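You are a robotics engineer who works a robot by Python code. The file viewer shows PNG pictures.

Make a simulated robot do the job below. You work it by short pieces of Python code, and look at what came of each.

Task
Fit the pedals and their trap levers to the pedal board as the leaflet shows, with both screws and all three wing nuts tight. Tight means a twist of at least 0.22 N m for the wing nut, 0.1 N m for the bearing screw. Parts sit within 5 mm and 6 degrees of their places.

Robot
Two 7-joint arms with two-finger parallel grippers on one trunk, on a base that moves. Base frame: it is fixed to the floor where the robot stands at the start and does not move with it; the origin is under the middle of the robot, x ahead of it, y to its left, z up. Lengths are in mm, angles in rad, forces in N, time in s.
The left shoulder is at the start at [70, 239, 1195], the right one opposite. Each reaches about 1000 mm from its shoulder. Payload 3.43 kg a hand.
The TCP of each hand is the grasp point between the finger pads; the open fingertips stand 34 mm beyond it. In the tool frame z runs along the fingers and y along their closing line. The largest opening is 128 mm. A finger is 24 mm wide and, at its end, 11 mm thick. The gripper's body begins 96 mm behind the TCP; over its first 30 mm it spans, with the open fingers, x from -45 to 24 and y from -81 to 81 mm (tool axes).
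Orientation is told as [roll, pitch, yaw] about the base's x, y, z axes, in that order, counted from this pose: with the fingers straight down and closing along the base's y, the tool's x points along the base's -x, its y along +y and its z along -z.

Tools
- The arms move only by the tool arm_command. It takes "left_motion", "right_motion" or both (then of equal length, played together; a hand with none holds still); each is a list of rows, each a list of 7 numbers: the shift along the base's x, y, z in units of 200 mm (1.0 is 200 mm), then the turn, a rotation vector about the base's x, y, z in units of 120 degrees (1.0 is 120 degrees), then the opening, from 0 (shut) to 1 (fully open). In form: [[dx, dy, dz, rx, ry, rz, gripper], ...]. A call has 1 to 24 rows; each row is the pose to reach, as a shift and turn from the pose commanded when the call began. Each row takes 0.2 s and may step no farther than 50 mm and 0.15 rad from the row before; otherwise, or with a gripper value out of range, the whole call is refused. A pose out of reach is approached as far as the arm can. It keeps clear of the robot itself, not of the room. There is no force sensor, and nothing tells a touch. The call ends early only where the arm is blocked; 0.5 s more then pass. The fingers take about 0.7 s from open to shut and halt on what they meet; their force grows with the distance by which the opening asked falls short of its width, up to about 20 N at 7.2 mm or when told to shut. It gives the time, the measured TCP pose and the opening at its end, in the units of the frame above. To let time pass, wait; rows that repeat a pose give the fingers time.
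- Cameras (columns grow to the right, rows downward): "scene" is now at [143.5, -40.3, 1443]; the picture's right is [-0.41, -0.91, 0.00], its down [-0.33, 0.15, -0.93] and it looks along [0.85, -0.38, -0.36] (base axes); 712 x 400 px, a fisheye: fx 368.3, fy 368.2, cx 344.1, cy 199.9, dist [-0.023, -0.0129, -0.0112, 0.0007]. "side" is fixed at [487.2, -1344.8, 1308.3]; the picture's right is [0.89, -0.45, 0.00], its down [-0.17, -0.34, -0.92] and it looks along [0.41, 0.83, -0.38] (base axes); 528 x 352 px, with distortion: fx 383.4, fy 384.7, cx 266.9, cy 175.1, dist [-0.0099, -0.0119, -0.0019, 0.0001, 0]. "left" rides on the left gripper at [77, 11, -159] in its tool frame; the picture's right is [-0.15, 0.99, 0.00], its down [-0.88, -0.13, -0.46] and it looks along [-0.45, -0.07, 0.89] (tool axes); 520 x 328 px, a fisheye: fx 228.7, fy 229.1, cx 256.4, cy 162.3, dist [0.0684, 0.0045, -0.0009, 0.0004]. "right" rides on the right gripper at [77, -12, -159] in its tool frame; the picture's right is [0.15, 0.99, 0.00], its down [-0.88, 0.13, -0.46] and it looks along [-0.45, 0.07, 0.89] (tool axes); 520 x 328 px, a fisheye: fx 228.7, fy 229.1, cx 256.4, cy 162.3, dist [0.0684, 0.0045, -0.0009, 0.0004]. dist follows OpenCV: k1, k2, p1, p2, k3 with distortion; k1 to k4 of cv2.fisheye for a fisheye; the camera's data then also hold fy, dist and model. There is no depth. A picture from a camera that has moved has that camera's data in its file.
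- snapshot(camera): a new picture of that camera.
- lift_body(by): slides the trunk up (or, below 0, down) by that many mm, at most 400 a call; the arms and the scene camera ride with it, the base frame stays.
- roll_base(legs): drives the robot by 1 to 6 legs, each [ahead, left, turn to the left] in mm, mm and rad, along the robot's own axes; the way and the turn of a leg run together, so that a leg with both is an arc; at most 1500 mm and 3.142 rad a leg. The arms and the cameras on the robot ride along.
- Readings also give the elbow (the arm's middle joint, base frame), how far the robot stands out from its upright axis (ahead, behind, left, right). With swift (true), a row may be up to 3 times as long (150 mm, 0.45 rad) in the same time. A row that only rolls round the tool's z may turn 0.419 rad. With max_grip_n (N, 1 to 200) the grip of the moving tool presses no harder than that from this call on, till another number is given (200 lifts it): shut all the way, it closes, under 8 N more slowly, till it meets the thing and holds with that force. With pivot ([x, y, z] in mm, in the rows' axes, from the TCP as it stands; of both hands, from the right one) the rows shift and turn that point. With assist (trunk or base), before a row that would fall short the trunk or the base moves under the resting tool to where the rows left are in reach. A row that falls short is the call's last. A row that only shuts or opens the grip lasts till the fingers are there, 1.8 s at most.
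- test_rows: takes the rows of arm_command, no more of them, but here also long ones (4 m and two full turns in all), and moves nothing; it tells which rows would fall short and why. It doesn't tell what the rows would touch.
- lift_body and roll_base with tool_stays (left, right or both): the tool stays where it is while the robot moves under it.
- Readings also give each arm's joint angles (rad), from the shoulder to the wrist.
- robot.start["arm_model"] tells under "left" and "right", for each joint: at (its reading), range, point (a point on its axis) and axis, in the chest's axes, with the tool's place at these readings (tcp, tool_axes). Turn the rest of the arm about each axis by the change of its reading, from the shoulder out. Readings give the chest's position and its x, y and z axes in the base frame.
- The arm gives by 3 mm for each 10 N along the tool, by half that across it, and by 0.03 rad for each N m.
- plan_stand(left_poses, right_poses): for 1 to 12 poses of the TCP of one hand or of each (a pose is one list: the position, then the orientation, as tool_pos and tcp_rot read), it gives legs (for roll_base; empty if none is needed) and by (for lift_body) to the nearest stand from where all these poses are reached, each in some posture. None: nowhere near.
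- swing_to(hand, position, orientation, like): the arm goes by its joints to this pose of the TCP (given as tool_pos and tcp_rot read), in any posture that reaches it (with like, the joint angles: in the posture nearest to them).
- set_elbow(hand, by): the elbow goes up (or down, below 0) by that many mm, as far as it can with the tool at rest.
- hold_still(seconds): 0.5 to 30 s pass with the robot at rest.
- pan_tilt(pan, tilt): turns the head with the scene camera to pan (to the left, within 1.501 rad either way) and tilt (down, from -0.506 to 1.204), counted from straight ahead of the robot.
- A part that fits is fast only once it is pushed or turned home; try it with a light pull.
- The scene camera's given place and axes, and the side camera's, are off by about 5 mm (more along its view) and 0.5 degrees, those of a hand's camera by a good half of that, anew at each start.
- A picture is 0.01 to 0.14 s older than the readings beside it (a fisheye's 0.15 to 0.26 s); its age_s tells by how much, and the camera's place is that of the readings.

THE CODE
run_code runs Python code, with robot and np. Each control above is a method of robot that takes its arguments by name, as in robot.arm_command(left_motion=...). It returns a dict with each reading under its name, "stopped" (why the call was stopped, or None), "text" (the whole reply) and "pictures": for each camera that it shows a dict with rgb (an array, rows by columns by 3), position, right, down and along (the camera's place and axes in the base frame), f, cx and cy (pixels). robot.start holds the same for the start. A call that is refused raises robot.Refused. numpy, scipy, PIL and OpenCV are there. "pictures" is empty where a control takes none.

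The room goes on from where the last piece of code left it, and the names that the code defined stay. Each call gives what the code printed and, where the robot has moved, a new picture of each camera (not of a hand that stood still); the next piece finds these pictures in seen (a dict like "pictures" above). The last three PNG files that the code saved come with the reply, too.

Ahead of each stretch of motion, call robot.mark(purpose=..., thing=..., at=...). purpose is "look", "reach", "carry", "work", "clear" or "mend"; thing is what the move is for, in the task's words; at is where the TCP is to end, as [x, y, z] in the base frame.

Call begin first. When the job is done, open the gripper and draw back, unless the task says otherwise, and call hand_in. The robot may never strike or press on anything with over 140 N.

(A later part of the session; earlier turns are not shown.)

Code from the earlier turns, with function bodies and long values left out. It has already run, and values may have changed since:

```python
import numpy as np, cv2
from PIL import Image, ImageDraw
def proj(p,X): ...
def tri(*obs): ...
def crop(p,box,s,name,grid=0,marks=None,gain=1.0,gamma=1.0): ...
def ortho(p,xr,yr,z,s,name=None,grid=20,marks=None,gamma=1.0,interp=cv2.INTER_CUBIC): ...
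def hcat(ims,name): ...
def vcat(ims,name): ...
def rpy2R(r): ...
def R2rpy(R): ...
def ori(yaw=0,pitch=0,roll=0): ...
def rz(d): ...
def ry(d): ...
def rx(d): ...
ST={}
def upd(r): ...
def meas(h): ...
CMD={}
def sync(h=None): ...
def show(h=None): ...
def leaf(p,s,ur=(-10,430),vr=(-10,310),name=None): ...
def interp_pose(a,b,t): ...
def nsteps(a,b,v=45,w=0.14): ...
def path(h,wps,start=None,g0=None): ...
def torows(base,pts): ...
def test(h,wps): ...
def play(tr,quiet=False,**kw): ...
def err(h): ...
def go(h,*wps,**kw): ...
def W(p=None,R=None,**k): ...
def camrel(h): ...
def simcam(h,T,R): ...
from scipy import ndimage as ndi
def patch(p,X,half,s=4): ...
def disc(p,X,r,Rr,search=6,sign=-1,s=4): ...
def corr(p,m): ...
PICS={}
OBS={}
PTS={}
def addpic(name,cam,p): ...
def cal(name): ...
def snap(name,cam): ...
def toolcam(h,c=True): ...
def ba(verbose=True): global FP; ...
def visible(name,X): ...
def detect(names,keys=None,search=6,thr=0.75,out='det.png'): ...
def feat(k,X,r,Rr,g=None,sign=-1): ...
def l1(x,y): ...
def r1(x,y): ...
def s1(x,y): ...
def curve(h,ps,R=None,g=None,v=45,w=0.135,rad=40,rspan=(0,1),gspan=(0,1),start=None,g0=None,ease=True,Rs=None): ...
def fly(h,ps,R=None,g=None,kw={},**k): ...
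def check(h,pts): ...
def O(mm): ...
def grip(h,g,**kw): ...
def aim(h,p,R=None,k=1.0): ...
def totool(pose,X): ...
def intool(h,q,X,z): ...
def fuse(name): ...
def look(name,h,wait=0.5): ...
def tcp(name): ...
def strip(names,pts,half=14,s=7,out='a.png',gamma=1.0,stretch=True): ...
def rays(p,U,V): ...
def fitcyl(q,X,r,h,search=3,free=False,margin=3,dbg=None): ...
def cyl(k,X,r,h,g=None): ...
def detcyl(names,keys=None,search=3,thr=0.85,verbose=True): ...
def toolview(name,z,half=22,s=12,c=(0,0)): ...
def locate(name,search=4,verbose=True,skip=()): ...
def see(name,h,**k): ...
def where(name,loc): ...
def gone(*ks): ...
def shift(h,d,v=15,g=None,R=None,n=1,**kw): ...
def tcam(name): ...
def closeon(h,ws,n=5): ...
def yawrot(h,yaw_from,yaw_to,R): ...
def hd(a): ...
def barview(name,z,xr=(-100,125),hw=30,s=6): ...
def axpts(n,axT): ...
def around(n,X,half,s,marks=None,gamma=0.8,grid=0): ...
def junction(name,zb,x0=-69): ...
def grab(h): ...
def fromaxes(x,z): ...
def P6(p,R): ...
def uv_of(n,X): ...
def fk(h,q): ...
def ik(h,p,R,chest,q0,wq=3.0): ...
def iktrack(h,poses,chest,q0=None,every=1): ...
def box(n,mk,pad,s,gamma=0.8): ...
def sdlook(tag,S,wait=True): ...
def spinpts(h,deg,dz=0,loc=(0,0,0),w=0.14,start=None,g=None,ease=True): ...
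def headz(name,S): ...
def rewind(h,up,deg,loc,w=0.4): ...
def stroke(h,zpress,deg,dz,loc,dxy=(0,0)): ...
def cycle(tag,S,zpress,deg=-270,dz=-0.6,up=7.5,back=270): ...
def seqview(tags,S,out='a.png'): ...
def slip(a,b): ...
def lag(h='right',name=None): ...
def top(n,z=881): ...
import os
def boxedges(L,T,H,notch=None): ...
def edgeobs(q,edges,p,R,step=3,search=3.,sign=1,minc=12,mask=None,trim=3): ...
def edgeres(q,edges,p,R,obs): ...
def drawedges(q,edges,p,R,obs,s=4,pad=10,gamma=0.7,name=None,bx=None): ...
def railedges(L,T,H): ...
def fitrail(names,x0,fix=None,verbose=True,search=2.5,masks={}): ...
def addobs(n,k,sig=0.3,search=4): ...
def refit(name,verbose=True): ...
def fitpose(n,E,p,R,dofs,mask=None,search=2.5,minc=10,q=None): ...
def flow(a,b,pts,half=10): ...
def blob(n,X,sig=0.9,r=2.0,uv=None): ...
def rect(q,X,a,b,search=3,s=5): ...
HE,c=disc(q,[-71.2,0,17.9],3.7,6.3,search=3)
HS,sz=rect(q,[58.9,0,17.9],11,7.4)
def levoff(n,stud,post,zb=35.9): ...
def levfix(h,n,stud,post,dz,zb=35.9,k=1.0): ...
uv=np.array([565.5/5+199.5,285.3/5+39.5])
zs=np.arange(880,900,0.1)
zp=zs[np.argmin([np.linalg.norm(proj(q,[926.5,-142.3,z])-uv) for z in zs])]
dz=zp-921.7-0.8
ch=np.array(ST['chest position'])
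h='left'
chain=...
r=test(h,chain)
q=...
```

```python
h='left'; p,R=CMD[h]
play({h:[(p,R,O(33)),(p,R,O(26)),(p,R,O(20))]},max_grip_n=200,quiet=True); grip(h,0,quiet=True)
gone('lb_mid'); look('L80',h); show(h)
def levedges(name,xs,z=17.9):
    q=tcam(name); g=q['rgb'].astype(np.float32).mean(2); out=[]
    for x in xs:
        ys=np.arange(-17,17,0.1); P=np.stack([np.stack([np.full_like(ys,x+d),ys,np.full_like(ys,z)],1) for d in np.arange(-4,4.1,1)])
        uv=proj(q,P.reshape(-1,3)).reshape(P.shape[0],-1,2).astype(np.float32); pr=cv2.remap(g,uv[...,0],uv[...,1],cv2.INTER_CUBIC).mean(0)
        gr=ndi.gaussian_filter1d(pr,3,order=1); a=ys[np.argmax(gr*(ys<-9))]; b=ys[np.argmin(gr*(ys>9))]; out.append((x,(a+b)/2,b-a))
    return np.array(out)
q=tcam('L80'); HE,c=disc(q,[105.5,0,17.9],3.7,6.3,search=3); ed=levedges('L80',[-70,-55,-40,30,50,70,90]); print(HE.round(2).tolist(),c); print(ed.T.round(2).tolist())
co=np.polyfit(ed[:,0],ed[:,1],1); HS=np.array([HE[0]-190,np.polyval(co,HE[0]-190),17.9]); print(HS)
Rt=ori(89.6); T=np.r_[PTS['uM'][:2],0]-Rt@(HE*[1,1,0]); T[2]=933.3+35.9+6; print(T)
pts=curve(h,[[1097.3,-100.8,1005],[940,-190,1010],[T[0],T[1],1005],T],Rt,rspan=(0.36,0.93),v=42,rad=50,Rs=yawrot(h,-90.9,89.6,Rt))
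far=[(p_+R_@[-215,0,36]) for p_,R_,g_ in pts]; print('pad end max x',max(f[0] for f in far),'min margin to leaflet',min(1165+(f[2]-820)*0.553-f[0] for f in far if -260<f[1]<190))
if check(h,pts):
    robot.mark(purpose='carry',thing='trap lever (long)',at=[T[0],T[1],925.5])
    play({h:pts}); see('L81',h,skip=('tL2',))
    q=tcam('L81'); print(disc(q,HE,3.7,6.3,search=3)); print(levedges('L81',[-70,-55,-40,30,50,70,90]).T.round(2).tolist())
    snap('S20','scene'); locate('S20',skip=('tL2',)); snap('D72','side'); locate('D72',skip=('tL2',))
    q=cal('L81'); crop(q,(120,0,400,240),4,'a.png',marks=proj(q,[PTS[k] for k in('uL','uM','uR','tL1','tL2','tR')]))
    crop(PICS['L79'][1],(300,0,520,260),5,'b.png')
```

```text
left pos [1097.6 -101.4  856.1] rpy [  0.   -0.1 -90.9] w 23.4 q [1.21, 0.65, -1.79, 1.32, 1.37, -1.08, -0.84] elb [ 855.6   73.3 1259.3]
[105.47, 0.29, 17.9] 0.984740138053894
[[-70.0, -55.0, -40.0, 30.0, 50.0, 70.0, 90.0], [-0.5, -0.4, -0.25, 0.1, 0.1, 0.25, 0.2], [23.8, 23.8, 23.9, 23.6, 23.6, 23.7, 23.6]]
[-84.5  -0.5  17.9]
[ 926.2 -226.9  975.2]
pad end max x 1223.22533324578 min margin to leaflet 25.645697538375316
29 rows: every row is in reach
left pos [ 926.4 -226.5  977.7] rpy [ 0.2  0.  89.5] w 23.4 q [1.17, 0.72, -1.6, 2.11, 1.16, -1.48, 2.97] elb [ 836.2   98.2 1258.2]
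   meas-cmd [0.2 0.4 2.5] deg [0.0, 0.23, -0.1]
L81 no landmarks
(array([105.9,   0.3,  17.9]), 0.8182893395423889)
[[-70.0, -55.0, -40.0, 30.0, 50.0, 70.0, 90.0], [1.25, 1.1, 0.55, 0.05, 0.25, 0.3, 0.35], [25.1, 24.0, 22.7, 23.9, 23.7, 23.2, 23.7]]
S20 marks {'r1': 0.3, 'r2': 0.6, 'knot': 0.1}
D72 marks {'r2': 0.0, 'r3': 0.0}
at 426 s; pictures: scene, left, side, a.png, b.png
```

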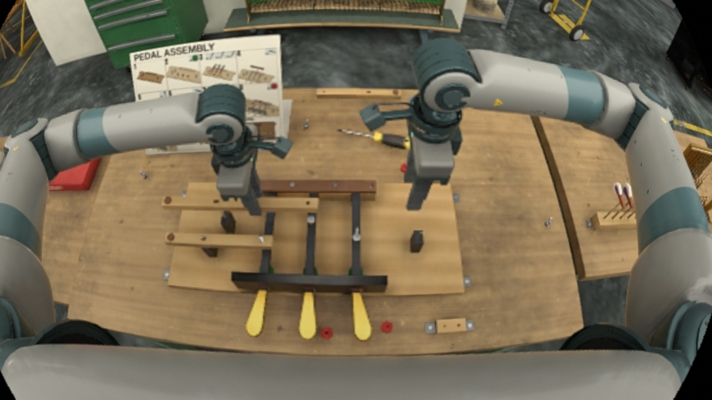

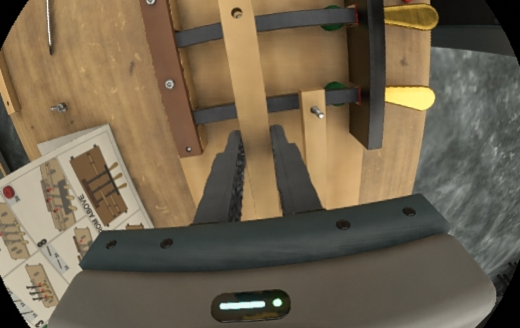

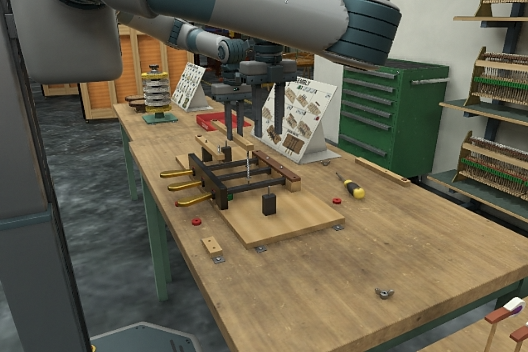

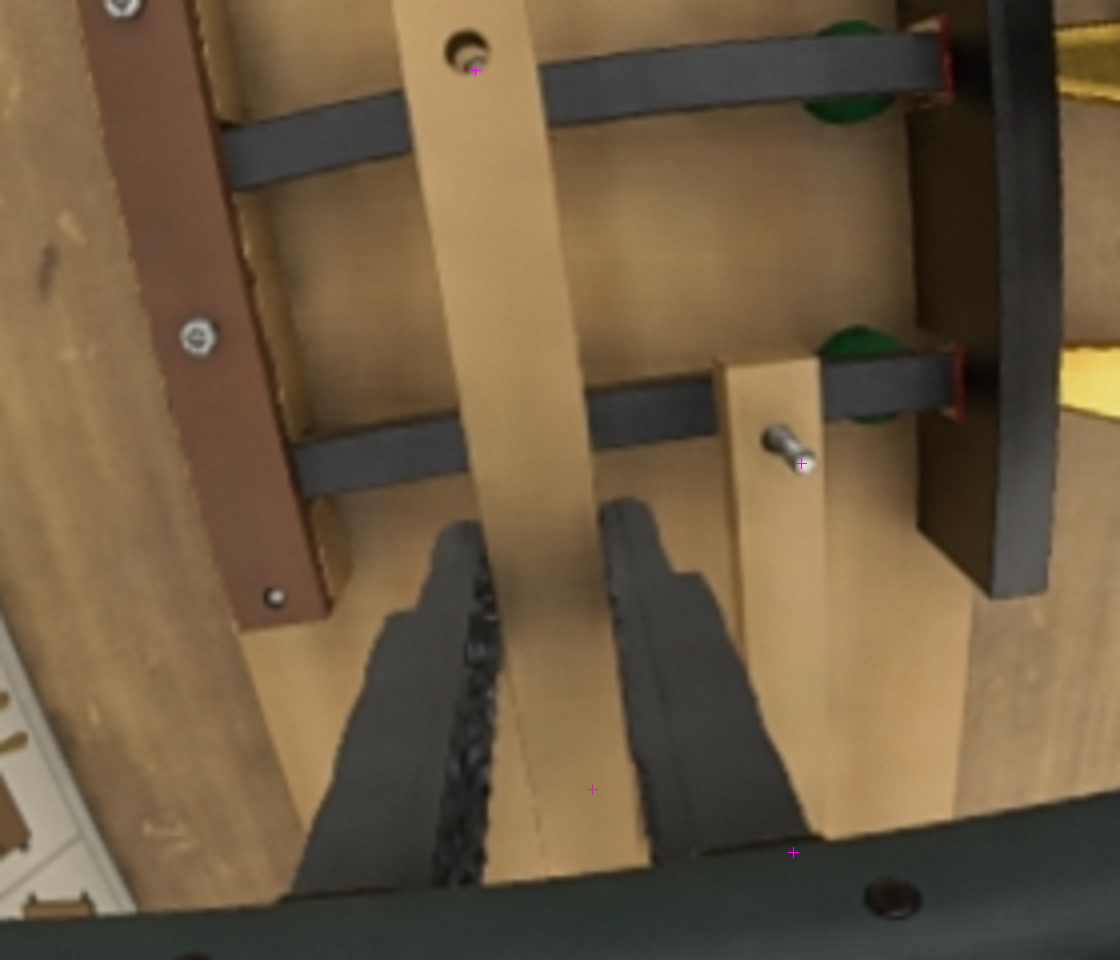

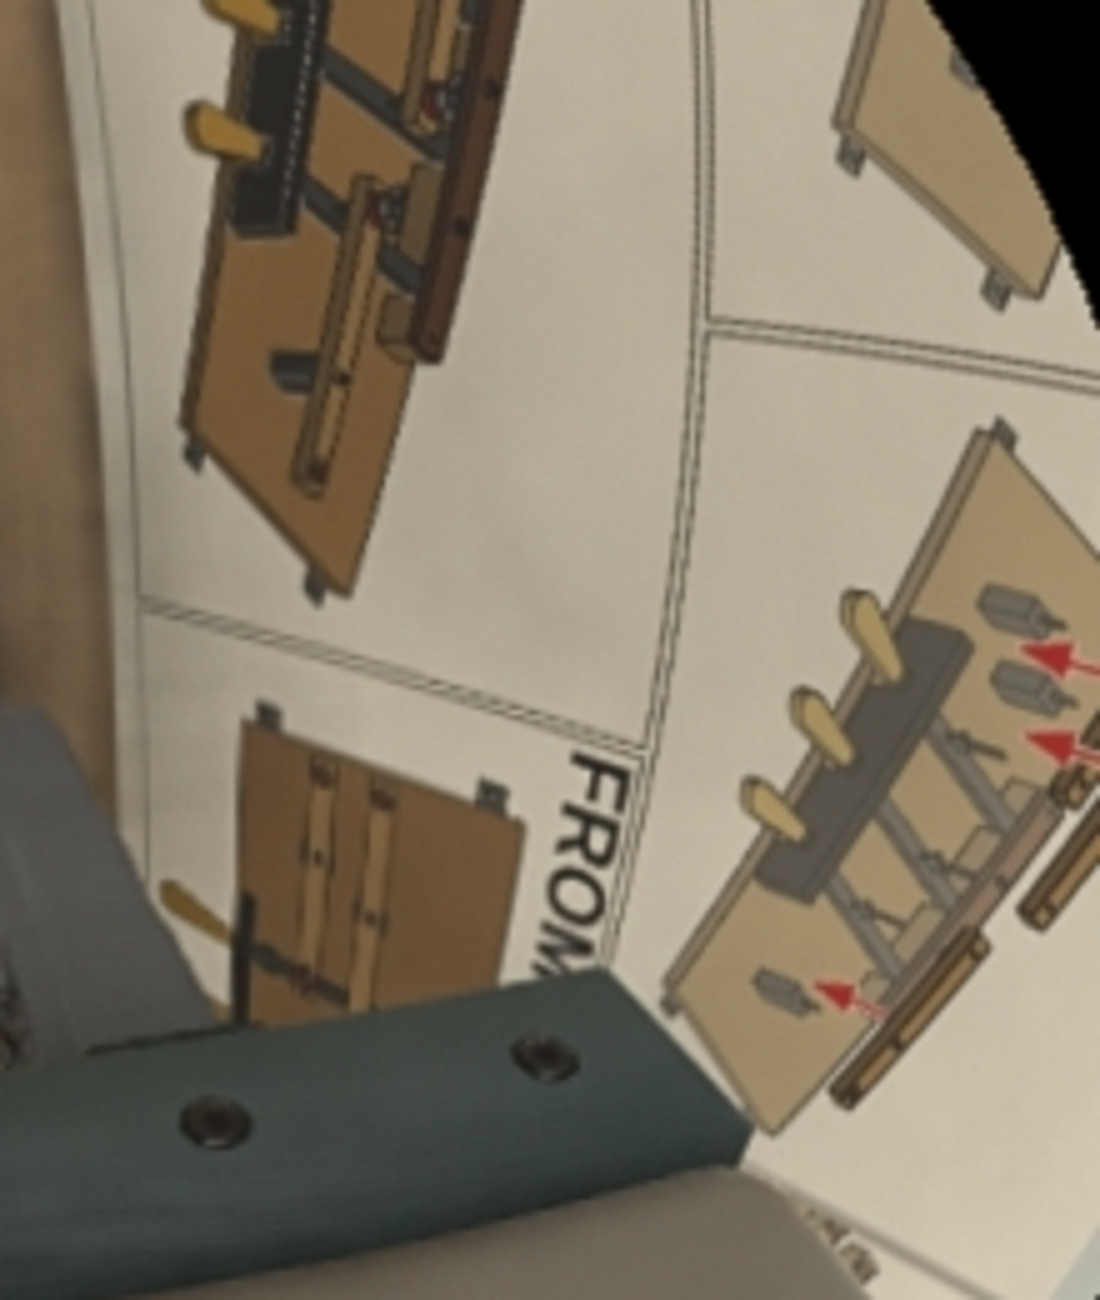

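```python
for k,X in(('kL',[1015.8,-285.7,880.5]),('kR',[1015.5,-380.8,880.5])):
    ob=[]
    for n in('R68','R69','R70','L75','L76','L77','L65','R65','R73','R62','R63','S17','S14'):
        if visible(n,np.array(X)):
            Y,c=disc(cal(n),X,4.6,9,search=4,sign=1)
            if c>0.8: ob.append((cal(n),proj(cal(n),Y))); print(k,n,Y,round(c,2))
    Y,e=tri(*ob); print(k,Y.round(2).tolist(),e.round(1)); feat(k,Y,4.6,9,sign=1)
def see2(name,h,blobs=(),skip=(),new=True):
    if new: look(name,h)
    locate(name,verbose=False,skip=skip)
    for it in range(2):
        for k in blobs: OBS[(name,k)]=(*blob(name,PTS[k],1.0,2.5),0.35)
        if any(k[0]==name for k in OBS): refit(name,verbose=it==1)
    return cal(name)
see2('L81','left',blobs=('uL',),skip=('tL2',),new=False)
_=levfix('left','L81','uM','tL2',0)
q=cal('L81'); T,R=tcp('L81'); a=np.linspace(0,6.283,9)[:-1]
mk=[PTS['uM'],where('L81',[HE[0],HE[1],17.9])]+[where('L81',[HE[0]+3.7*np.cos(t),HE[1]+3.7*np.sin(t),35.9]) for t in a]
hcat([around('L81',PTS['uM'],12,24,marks=mk),around('L81',PTS['uM'],12,24),around('L81',PTS['uL'],12,12,marks=[PTS['uL']])],'a.png')
```

```text
kL R68 [1017.2 -285.6  880.5] 0.84
kL R69 [1016.9 -285.7  880.5] 0.82
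kL R70 [1017.5 -285.8  880.5] 0.88
kL L75 [1016.5 -286.8  880.5] 0.83
kL L76 [1016.1 -286.7  880.5] 0.87
kL L65 [1016.2 -286.4  880.5] 0.92
kL R65 [1015.9 -285.7  880.5] 0.92
kL R62 [1016.7 -285.8  880.5] 0.96
kL R63 [1016.2 -284.5  880.5] 0.95
kL S17 [1017.3 -285.   880.5] 0.96
kL S14 [1018.9 -285.   880.5] 0.94
kL [1016.18, -285.68, 881.53] [0.2 0.3 0.1 0.3 0.5 0.2 0.4 0.3 0.1 0.3 0.8]
kR R68 [1016.7 -382.   880.5] 0.86
kR R69 [1016.9 -381.4  880.5] 0.85
kR R70 [1017.1 -381.4  880.5] 0.87
kR L65 [1015.5 -382.3  880.5] 0.88
kR R65 [1015.6 -379.7  880.5] 0.9
kR R73 [1015.8 -380.9  880.5] 0.93
kR R62 [1016.1 -381.1  880.5] 0.95
kR R63 [1014.8 -380.9  880.5] 0.94
kR S17 [1016.5 -380.8  880.5] 0.94
kR S14 [1018.  -381.3  880.5] 0.98
kR [1015.53, -381.04, 881.7] [0.2 0.3 0.3 0.3 0.3 0.1 0.3 0.5 0.1 0.7]
L81 marks {'kL': 0.3, 'uL': 0.4}
   tcp [ 927.  -226.5  976. ] rpy [0.23, -0.01, 89.55]
L81 hole-stud [0.51, 0.37, 6.84] slot-pin [1.48, 0.29, 24.98]
   fix [-1.05, -0.37, 0.0] yaw 0.29
at 426 s; pictures: a.png
```

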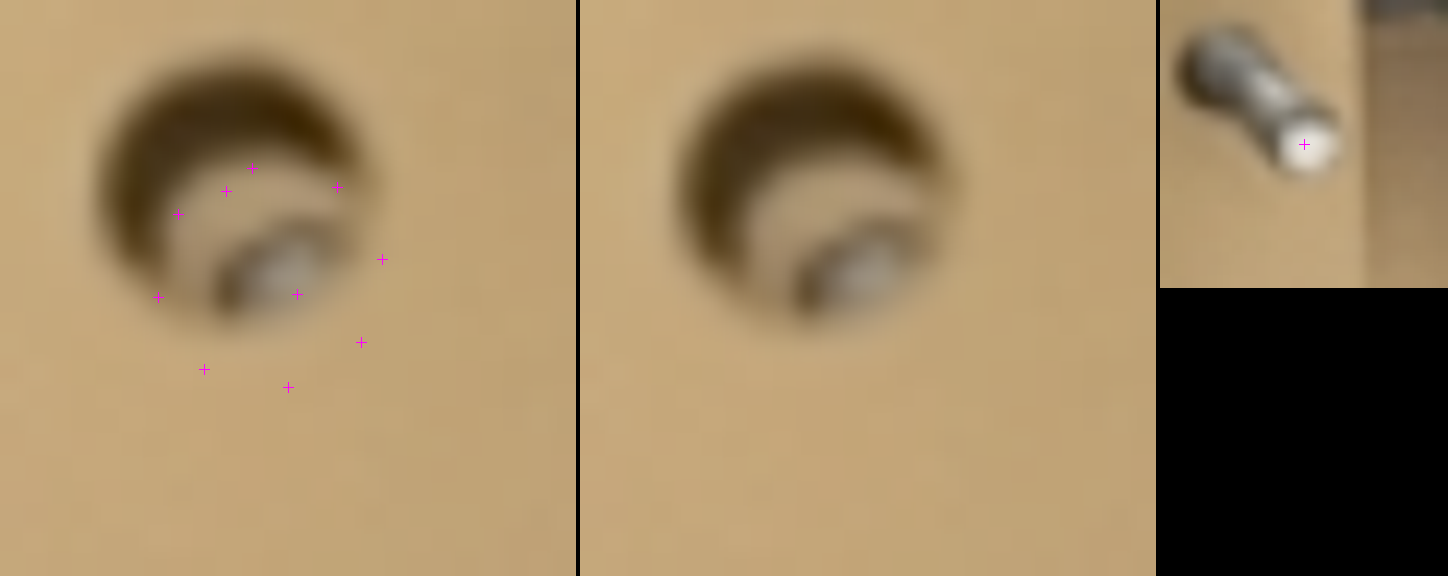

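```python
h='left'
go(h,W(None,rz(0.25)@CMD[h][1],d=[-0.8,-0.3,-4.5],v=3)); see2('L82',h,blobs=('uL',),skip=('tL2',)); d,R=levfix(h,'L82','uM','tL2',-1.5,k=0.7)
a,b=levoff('L82','uM','tL2')
if np.hypot(*(a-PTS['uM'])[:2])<1.1:
    go(h,W(None,R,d=d,v=3),W(None,None,d=[0,0,-11.5],v=3)); see2('L83',h,blobs=('uL',),skip=('tL2',)); _=levfix(h,'L83','uM','tL2',0)
    snap('D73','side'); locate('D73',skip=('tL2',))
    hcat([around('L83',PTS['uM'],12,20),around('D73',[926,-230,925],45,7,marks=[PTS['tL2'],where('L83',[HS[0],HS[1],35.9]),where('L83',[HS[0]-130,-12,17.9])])],'a.png')
```

```text
left pos [ 925.7 -228.4  972.1] rpy [ 0.2 -0.5 89.9] w 23.4 q [1.17, 0.71, -1.61, 2.1, 1.16, -1.47, 2.98] elb [ 841.8   96.  1258.8]
   meas-cmd [ 0.3 -1.2  1.4] deg [0.46, 0.23, 0.05]
L82 marks {'kL': 0.4, 'uL': 0.3}
   tcp [ 925.6 -227.6  971.3] rpy [0.24, -0.47, 90.01]
L82 hole-stud [0.03, -0.48, 1.37] slot-pin [-0.54, -0.55, 21.01]
   fix [0.2, 0.33, -1.5] yaw -0.17
L82 hole-stud [0.03, -0.48, 1.37] slot-pin [-0.54, -0.55, 21.01]
left pos [ 925.3 -226.9  959.3] rpy [ 0.2 -0.5 89.9] w 23.4 q [1.15, 0.71, -1.62, 2.08, 1.13, -1.46, 2.97] elb [ 835.3   95.3 1251.9]
   meas-cmd [-0.3 -0.1  1.6] deg [0.46, 0.23, 0.17]
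L83 marks {'kL': 0.2, 'uL': 0.4}
   tcp [ 926.  -226.9  958. ] rpy [0.27, -0.43, 89.97]
L83 hole-stud [0.29, 0.27, -11.93] slot-pin [-0.14, 0.2, 7.59]
   fix [-0.05, -0.27, 0.0] yaw -0.13
D73 marks {'r2': 0.0, 'r3': 0.0}
at 429 s; pictures: scene, left, side, a.png
```

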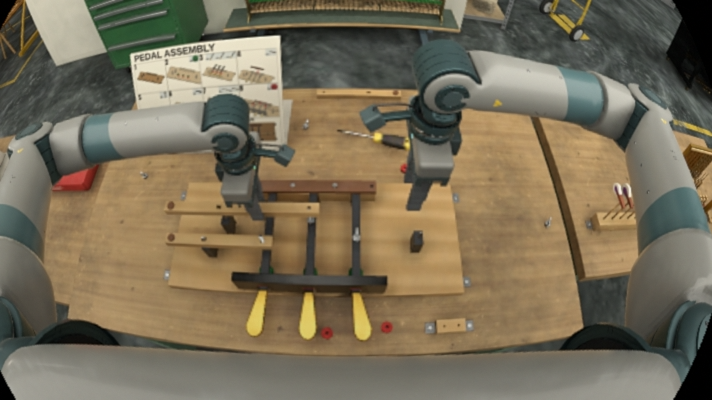

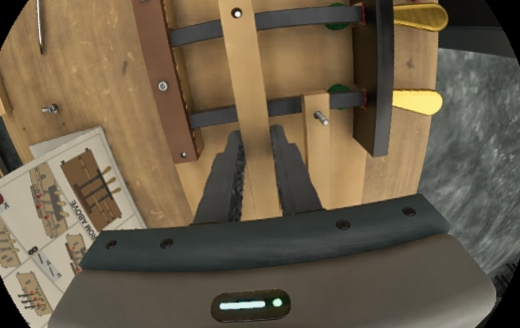

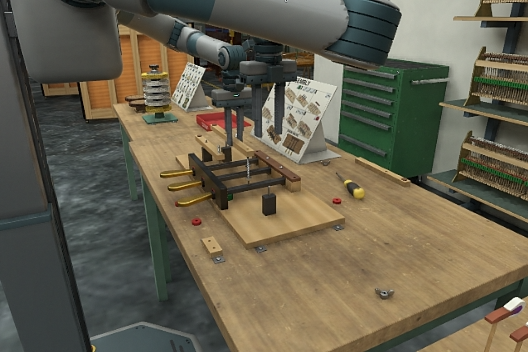

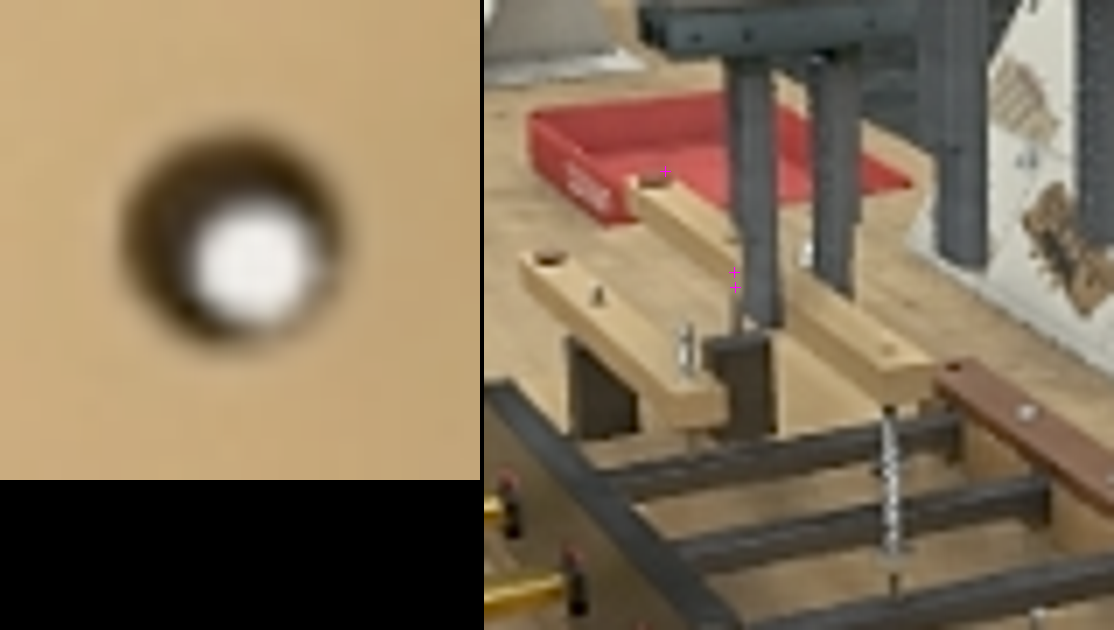

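```python
h='left'
go(h,W(None,None,d=[0,0,-14],v=4)); see2('L84',h,blobs=('uL','uM'),skip=('tL2',)); a,b=levoff('L84','uM','tL2')
ed=levedges('L84',[30,50,70,90]); print(ed.T.round(2).tolist())
lagz=meas(h)[0][2]-CMD[h][0][2]
A=PICS['L83'][1]['rgb'].astype(float); B=PICS['L84'][1]['rgb'].astype(float)
if lagz<2.8 and abs(ed[2:,2].mean()-23.6)<0.6:
    go(h,W(None,None,d=[0,0,889.4-b[2]-0.8],v=5)); see2('L85',h,blobs=('uL','uM'),skip=('tL2',)); a,b=levoff('L85','uM','tL2')
    snap('D74','side'); locate('D74',skip=('tL2',))
    around('D74',[926,-230,905],50,9,marks=[PTS['tL2'],where('L85',[HS[0]-130,-12,17.9])]).save('a.png')
```

```text
left pos [ 926.3 -228.3  944.4] rpy [ 0.2 -0.5 89.9] w 23.4 q [1.13, 0.7, -1.63, 2.06, 1.11, -1.44, 2.96] elb [ 835.4   90.9 1244.2]
   meas-cmd [ 0.7 -1.5  0.7] deg [0.46, 0.23, 0.17]
L84 marks {'kL': 0.4, 'uL': 0.3, 'uM': 0.2}
   tcp [ 926.3 -227.5  943.8] rpy [0.28, -0.48, 90.01]
L84 hole-stud [0.7, -0.35, -26.19] slot-pin [0.14, -0.42, -6.52]
[[30.0, 50.0, 70.0, 90.0], [0.1, 0.15, 0.4, 0.3], [24.0, 23.7, 23.6, 23.8]]
left pos [ 926.8 -226.7  926.2] rpy [ 0.3 -0.3 89.9] w 23.5 q [1.1, 0.7, -1.64, 2.03, 1.08, -1.42, 2.95] elb [ 833.2   88.7 1234. ]
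   meas-cmd [1.2 0.1 2.5] deg [0.29, 0.34, 0.17]
L85 marks {'kL': 0.3, 'uL': 0.2, 'uM': 0.4}
   tcp [ 926.6 -227.1  925.3] rpy [0.26, -0.37, 89.97]
L85 hole-stud [0.94, -0.04, -44.5] slot-pin [0.5, -0.11, -25.19]
D74 marks {'r2': 0.1, 'r3': 0.1}
at 432 s; pictures: scene, left, side, a.png
```

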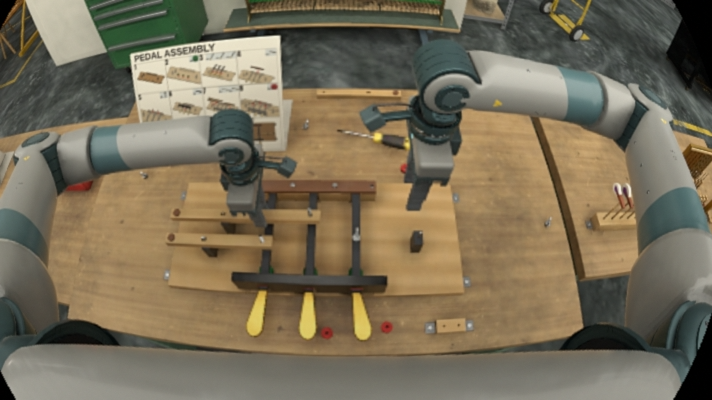

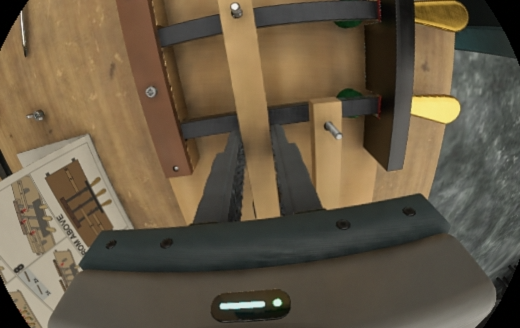

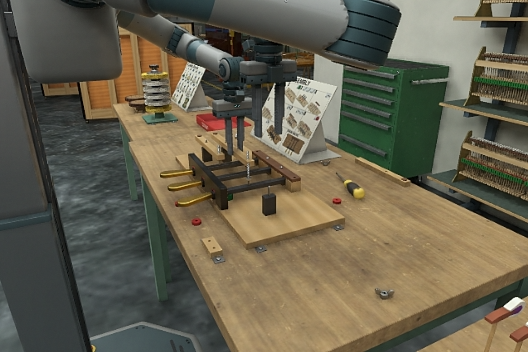

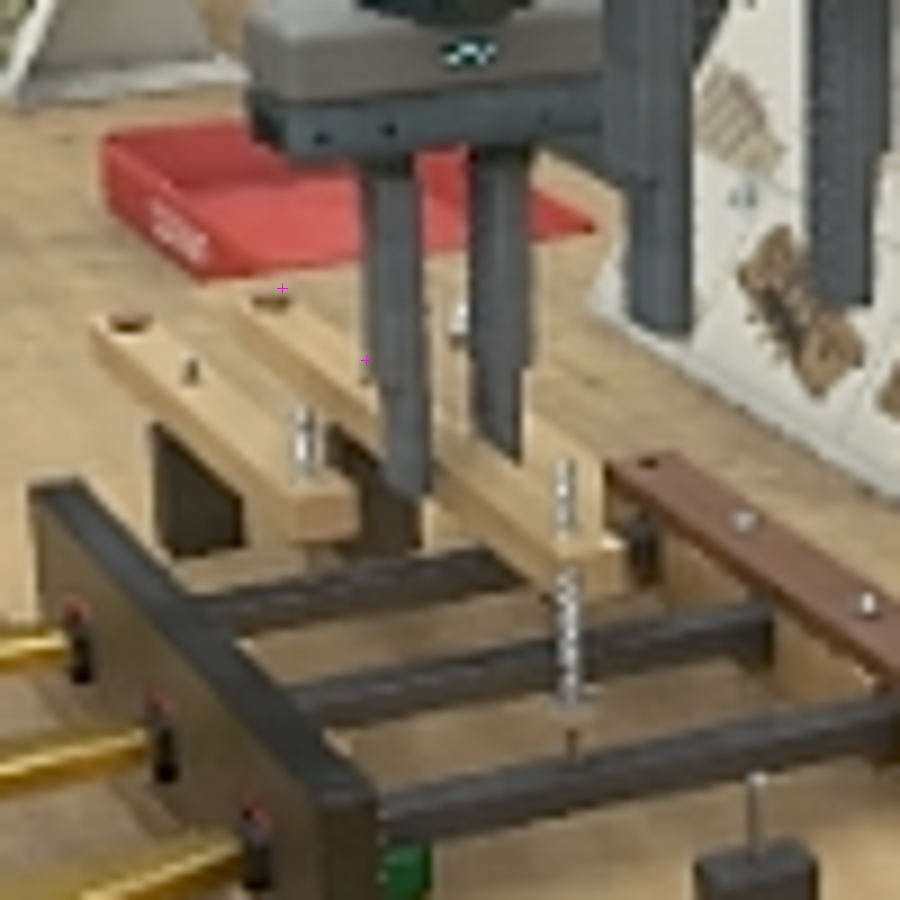

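```python
ims=[]
for n in('R73','S17','S13','R63'):
    im=ortho(cal(n),(1335,1390),(-580,-300),837.5,4,None,grid=10); ImageDraw.Draw(im).text((40,14),n,fill='red'); ims.append(im)
vcat(ims,'a.png')
for k,X,r,Rr in(('hole',[1363,-340,837.5],3.7,8),('slot',[1363,-470,837.5],4.6,9),('pad',[1363,-550,838.5],8.5,11.5)):
    ob=[]
    for n in('R73','S17','S13','S14','R63','R64','R62','R2','R34','R61','R60'):
        if visible(n,np.array(X)):
            Y,c=disc(cal(n),X,r,Rr,search=9)
            if c>0.8: ob.append((cal(n),proj(cal(n),Y))); print(k,n,Y,round(c,2))
    if len(ob)>1: print(k,*tri(*ob))
ch=np.array(ST['chest position'])+[150,100,0]
q=iktrack('right',[([1050,-420,1070],ori(-90)),([1363,-445,980],ori(-90)),([1363,-445,855],ori(-90)),([1100,-440,1020],ori(-90))],ch)
print(robot.plan_stand(right_poses=[[1363,-445,855,0,0,-np.pi/2]])['text'])
```

```text
hole R73 [1362.7 -341.7  837.5] 0.99
hole S17 [1364.4 -340.9  837.5] 0.97
hole S13 [1362.8 -341.1  837.5] 0.93
hole S14 [1363.6 -340.4  837.5] 0.85
hole R62 [1364.5 -341.7  837.5] 0.98
hole R2 [1362.8 -342.5  837.5] 0.94
hole [1365.4 -341.   835.6] [0.1 0.3 0.2 0.3 0.4 0.2]
slot R73 [1361.3 -470.8  837.5] 0.93
slot S17 [1362.5 -471.   837.5] 0.95
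slot S13 [1362.1 -470.8  837.5] 0.96
slot S14 [1361.2 -470.9  837.5] 0.97
slot R62 [1363.3 -471.4  837.5] 0.93
slot R2 [1361.  -471.7  837.5] 0.98
slot [1362.8 -471.1  836.6] [0.1 0.2 0.1 0.1 0.5 0.3]
pad R73 [1359.8 -549.8  838.5] 0.82
pad S17 [1362.5 -550.1  838.5] 0.87
pad S13 [1362.6 -549.8  838.5] 0.92
pad S14 [1361.6 -550.2  838.5] 0.8
pad R62 [1362.2 -550.2  838.5] 0.82
pad R2 [1361.2 -551.6  838.5] 0.93
pad [1364.4 -550.8  835.8] [0.3 0.2 0.3 0.  0.3 0.2]
right [1050. -420. 1070.] q [1.27, 0.61, -1.49, 2.23, -1.82, 1.65, 0.03] err 0.0 elbow [1029.5 -757.2 1288.9]
right [1363. -445.  980.] q [1.28, 0.26, -1.48, 0.91, -1.8, 1.41, -0.92] err 0.0 elbow [1079.9 -619.6 1277.5]
right [1363. -445.  855.] q [1.13, 0.09, -1.49, 0.49, -1.81, 1.21, -1.15] err 0.0 elbow [1065.6 -545.1 1217.2]
right [1100. -440. 1020.] q [1.2, 0.63, -1.51, 2.05, -1.9, 1.57, -0.16] err 0.0 elbow [1015.8 -767.4 1267.3]
legs: [[150.0, 75.0, 0.0], [0.0, 0.0, 0.524]]
by: -100.0
at 432 s; pictures: scene, side, a.png
```

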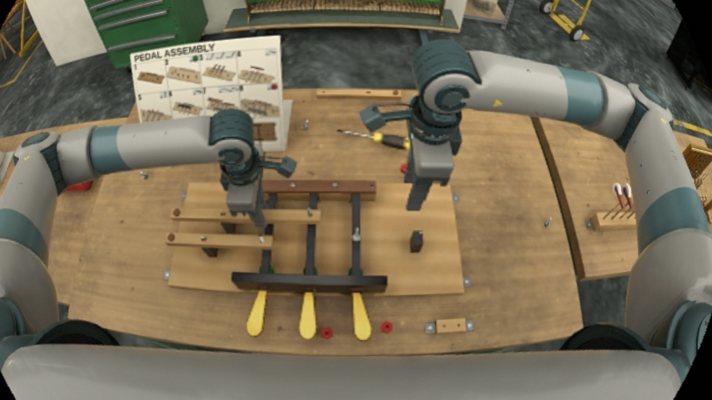

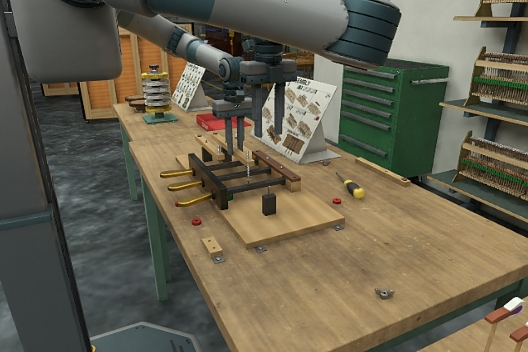

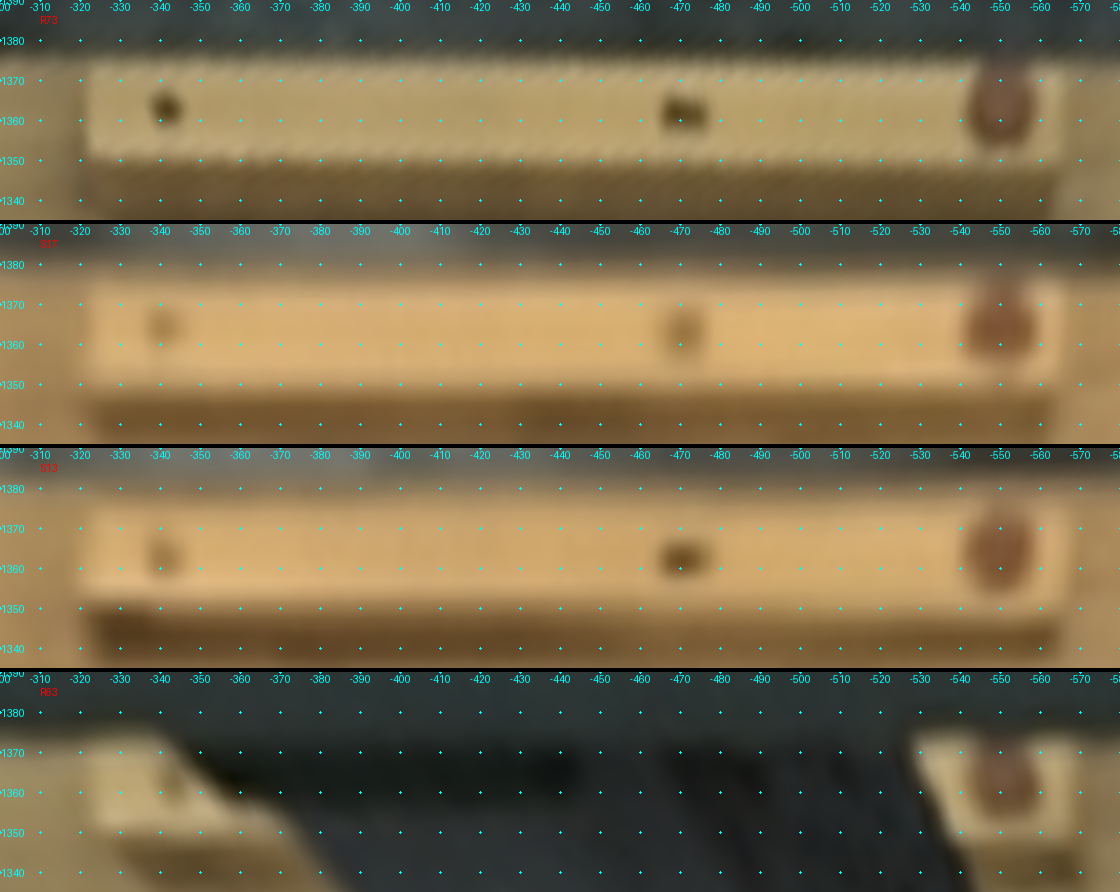

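```python
WN={'wn1':np.array([1087,163,828.]),'wn2':np.array([1240.5,-296.5,828]),'wn3':np.array([942,-922,828.])}
rows=[]
for k,X in WN.items():
    c=sorted([(int(np.linalg.norm(cal(n)['position']-X)/cal(n)['f']*100),n) for n in PICS if visible(n,X)]); print(k,c[:30])
sel={'wn1':['L74','L73','L65','L2','L3','D74'],'wn2':['L85','L81','R73','R68','R5','D74'],'wn3':['R17','R18','R67','R65','R34','D74']}
for k,X in WN.items():
    ims=[]
    for n in sel[k]:
        im=around(n,X,16,7,marks=None,gamma=0.9); ImageDraw.Draw(im).text((1,1),n,fill='cyan'); ims.append(im)
    hcat(ims,'c.png'); rows.append(Image.open('c.png').copy())
vcat(rows,'a.png'); os.remove('c.png')
hcat([crop(PICS['L81'][1],(0,80,170,300),4,None),crop(PICS['D64'][1],(240,60,350,180),6,None)],'b.png')
```

```text
wn1 [(112, 'L74'), (114, 'L73'), (175, 'L24'), (175, 'L25'), (205, 'L65'), (235, 'R28'), (236, 'R27'), (237, 'R26'), (239, 'R25'), (240, 'R24'), (242, 'L15'), (250, 'L16'), (250, 'L17'), (252, 'S5'), (254, 'R41'), (263, 'S6'), (268, 'S2'), (269, 'R47'), (269, 'R49'), (269, 'S1'), (269, 'S4'), (270, 'R42'), (270, 'R44'), (270, 'R45'), (270, 'R46'), (270, 'R48'), (271, 'R32'), (271, 'R33'), (273, 'R50'), (274, 'R31')]
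wn2 [(78, 'R4'), (100, 'R3'), (139, 'L23'), (142, 'L22'), (145, 'L21'), (179, 'L85'), (184, 'L84'), (188, 'R52'), (189, 'L83'), (191, 'L2'), (191, 'L3'), (193, 'L82'), (194, 'L81'), (196, 'R61'), (206, 'R40'), (207, 'L24'), (207, 'L25'), (207, 'R43'), (208, 'R38'), (214, 'L78'), (214, 'R41'), (217, 'R53'), (219, 'R36'), (219, 'R37'), (219, 'R62'), (221, 'L77'), (225, 'L76'), (226, 'L75'), (228, 'R70'), (230, 'R69')]
wn3 [(89, 'R18'), (106, 'R17'), (128, 'R9'), (138, 'R66'), (138, 'R67'), (157, 'R8'), (205, 'D0'), (205, 'D1'), (205, 'D2'), (205, 'D3'), (205, 'D4'), (205, 'D40'), (205, 'D41'), (205, 'D42'), (205, 'D43'), (205, 'D44'), (205, 'D45'), (205, 'D46'), (205, 'D47'), (205, 'D48'), (205, 'D49'), (205, 'D5'), (205, 'D50'), (205, 'D51'), (205, 'D52'), (205, 'D53'), (205, 'D54'), (205, 'D55'), (205, 'D56'), (205, 'D57')]
at 432 s; pictures: a.png, b.png
```

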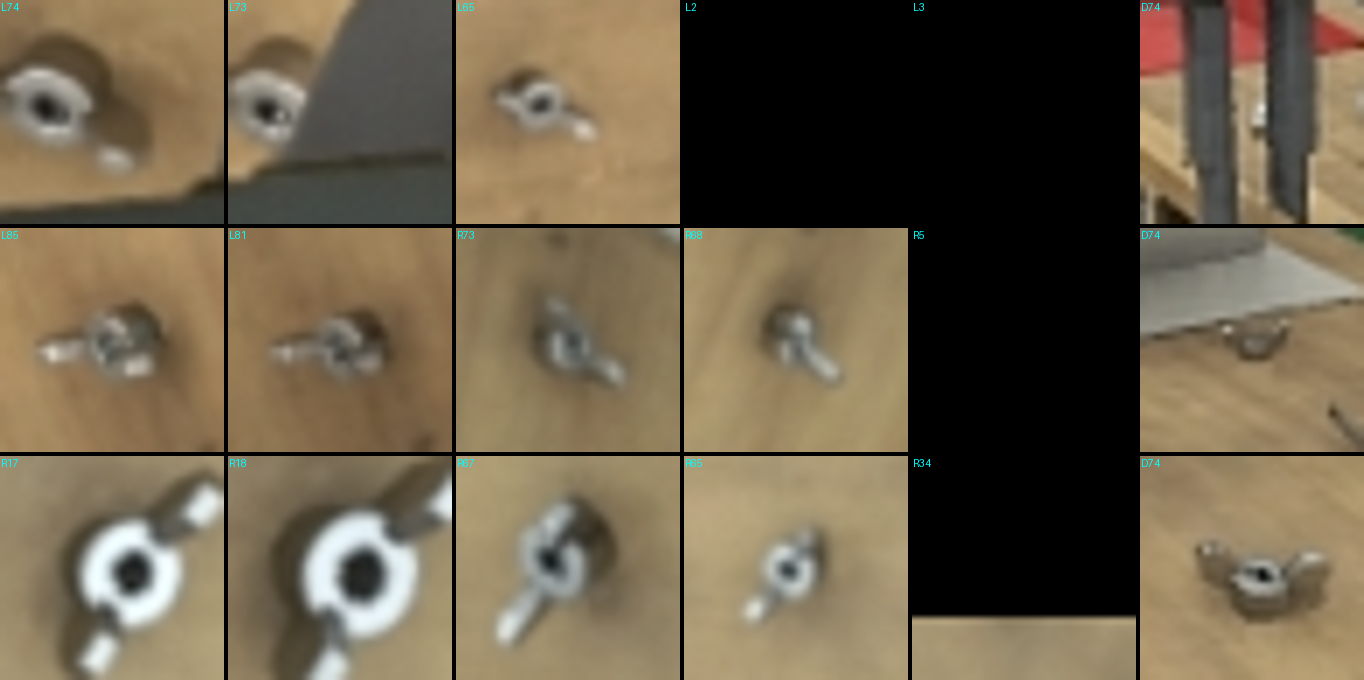

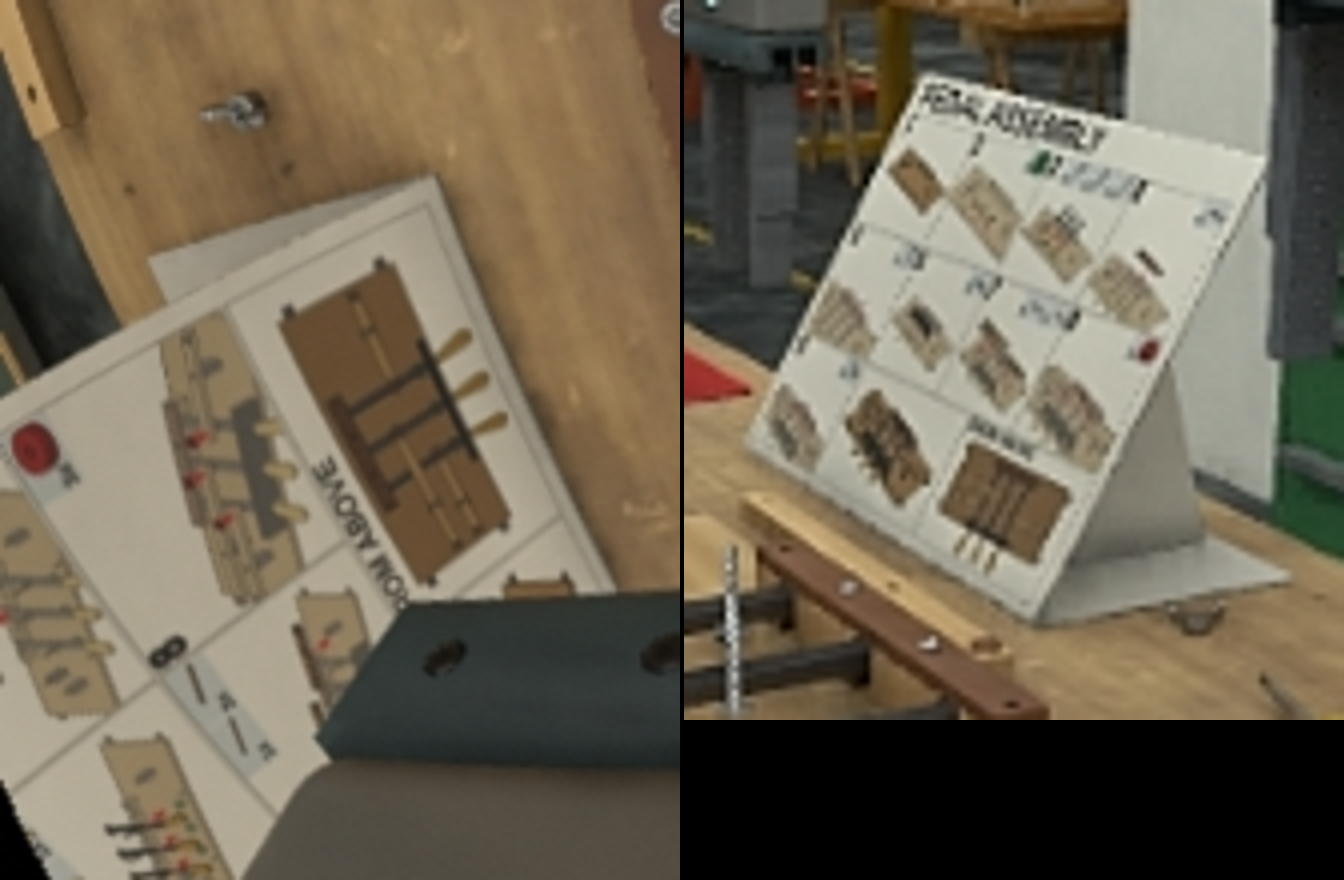

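```python
h='left'; gone('tL2')
robot.mark(purpose='clear',thing='trap lever (long)',at=[926,-200,1040])
p,R=CMD[h]; p1=p+[0,0,1.2]
a=[(p1,R,O(18)),(p1,R,O(28)),(p1,R,O(37)),(p1,R,O(38)),(p1+[0,0,15],R,O(38)),(p1+[0,0,40],R,O(38))]
RW2=ori(72)@ry(-10)
a+=curve(h,[p1+[0,0,80],[926,-200,1040]],RW2,O(52),start=a[-1][:2],g0=O(38),rspan=(0.2,1),gspan=(0.3,1),ease=False,v=30)
play({h:a})
robot.mark(purpose='reach',thing='trap lever (short, right)',at=[1362.7,-426.3,855.3])
upd(robot.roll_base(legs=[[150,100,0]])); sync(); show(); print(ST['chest position'],ST['stopped'])
h='right'
pts=curve(h,[[1362.7,-426.3,990],[1362.7,-426.3,855.3]],ori(-90.5),O(44),rad=70)
if check(h,pts):
    play({h:pts}); look('R86',h); snap('S21','scene'); locate('S21')
    q=tcam('R86'); ortho(q,(-90,125),(-20,20),17.9,5,'a.png',grid=10)
    print(disc(q,[85,0,17.9],3.7,8,search=6),rect(q,[-45,0,17.9],11,7.4))
```

```text
left pos [ 926.2 -201.2 1040.4] rpy [  0.1 -10.2  72.3] w 51.7 q [1.34, 0.7, -1.65, 2.21, 1.23, -1.66, 2.78] elb [ 862.3   89.7 1307.9]
   meas-cmd [ 0.2 -1.2  0.4] deg [0.21, -0.01, 0.32]
left pos [1079.2  -97.9 1038.9] rpy [  0.2 -10.2  72.3] w 51.7 q [1.34, 0.7, -1.65, 2.21, 1.23, -1.66, 2.78] elb [1013.   190.  1309.7]
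right pos [1053.9 -418.2 1071.9] rpy [ -0.2   0.  -90.1] w 44.0 q [1.28, 0.61, -1.48, 2.24, -1.81, 1.66, 0.05] elb [1030.8 -755.2 1285.5]
[611.9, -298.9, 1390.3] None
12 rows: every row is in reach
right pos [1360.8 -427.   853.8] rpy [ -0.1  -0.1 -90.6] w 44.0 q [1.14, 0.12, -1.5, 0.6, -1.84, 1.23, -1.04] elb [1064.8 -555.7 1212.4]
   meas-cmd [-1.9 -0.7 -1.5] deg [-0.06, 0.06, -0.08]
S21 marks {'r3': 0.1, 'kL': 0.3, 'kR': 0.4}
(array([85.9,  1.7, 17.9]), 0.9866135120391846) (array([-45.3,   1.3,  17.9]), [11.4, 7.3])
at 441 s; pictures: scene, right, left, side, a.png
```

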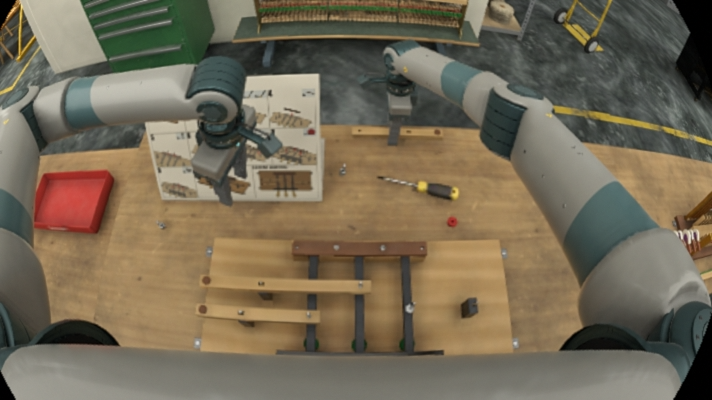

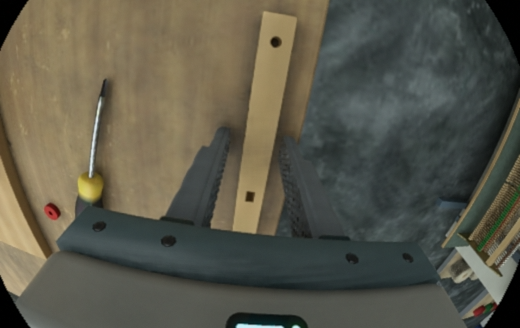

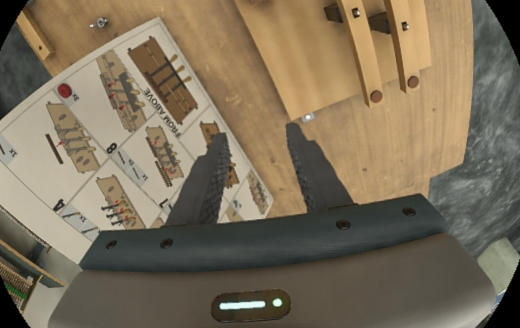

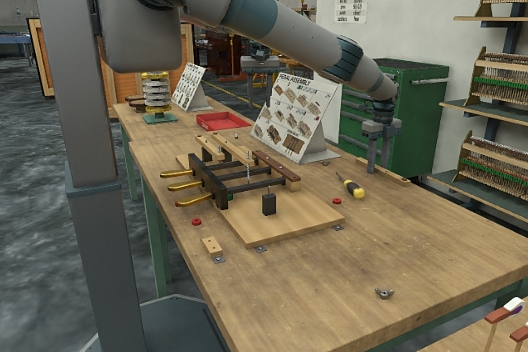

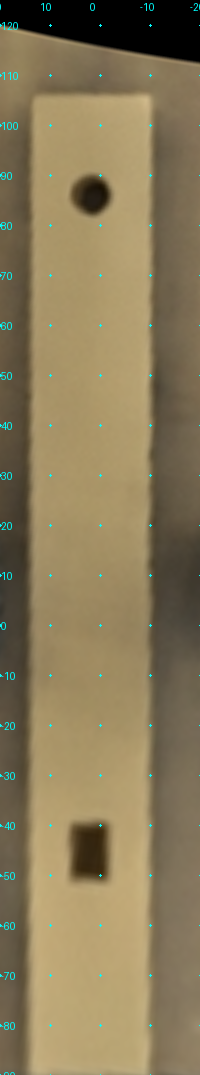

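```python
h='right'; p,R=CMD[h]; p1=p+[1.5,0,1.5]
play({h:[(p1,R,O(36)),(p1,R,O(31)),(p1,R,O(25)),(p1,R,O(20))]},max_grip_n=200,quiet=True); grip(h,0,quiet=True)
look('R87',h); show(h)
def levholes(name,he,hs,L=130.1):
    q=tcam(name); z=17.9
    for it in range(3):
        a,c=disc(q,[he,0,z],3.7,6.5,search=4); b,sz=rect(q,[hs,0,z],11,7.4); z=-159+(z+159)*L/abs(a[0]-b[0]); he,hs=a[0],b[0]
    print(name,'hole',a.round(2).tolist(),'slot',b.round(2).tolist(),sz); return a,b
HE,HS=levholes('R87',85.9,-44.5)
snap('L86','left'); locate('L86')
q=cal('S21'); ql=cal('L86')
hcat([crop(q,(295,65,365,210),6,None,grid=10),crop(ql,(30,5,180,110),6,None,grid=10)],'a.png')
ims=[]
for n in('R4','R3','L23','L86','S21'):
    ims.append(ortho(cal(n),(1215,1265),(-322,-272),829.5,5.4,None,grid=10))
hcat(ims,'b.png')
```

```text
right pos [1361.5 -427.1  856.4] rpy [ -0.1  -0.2 -90.5] w 23.2 q [1.14, 0.11, -1.5, 0.58, -1.83, 1.23, -1.06] elb [1065.8 -552.8 1218.6]
R87 hole [84.84, -0.53, 17.87] slot [-45.27, -0.38, 17.87] [11.3, 7.1]
L86 no landmarks
at 444 s; pictures: scene, right, side, a.png, b.png
```

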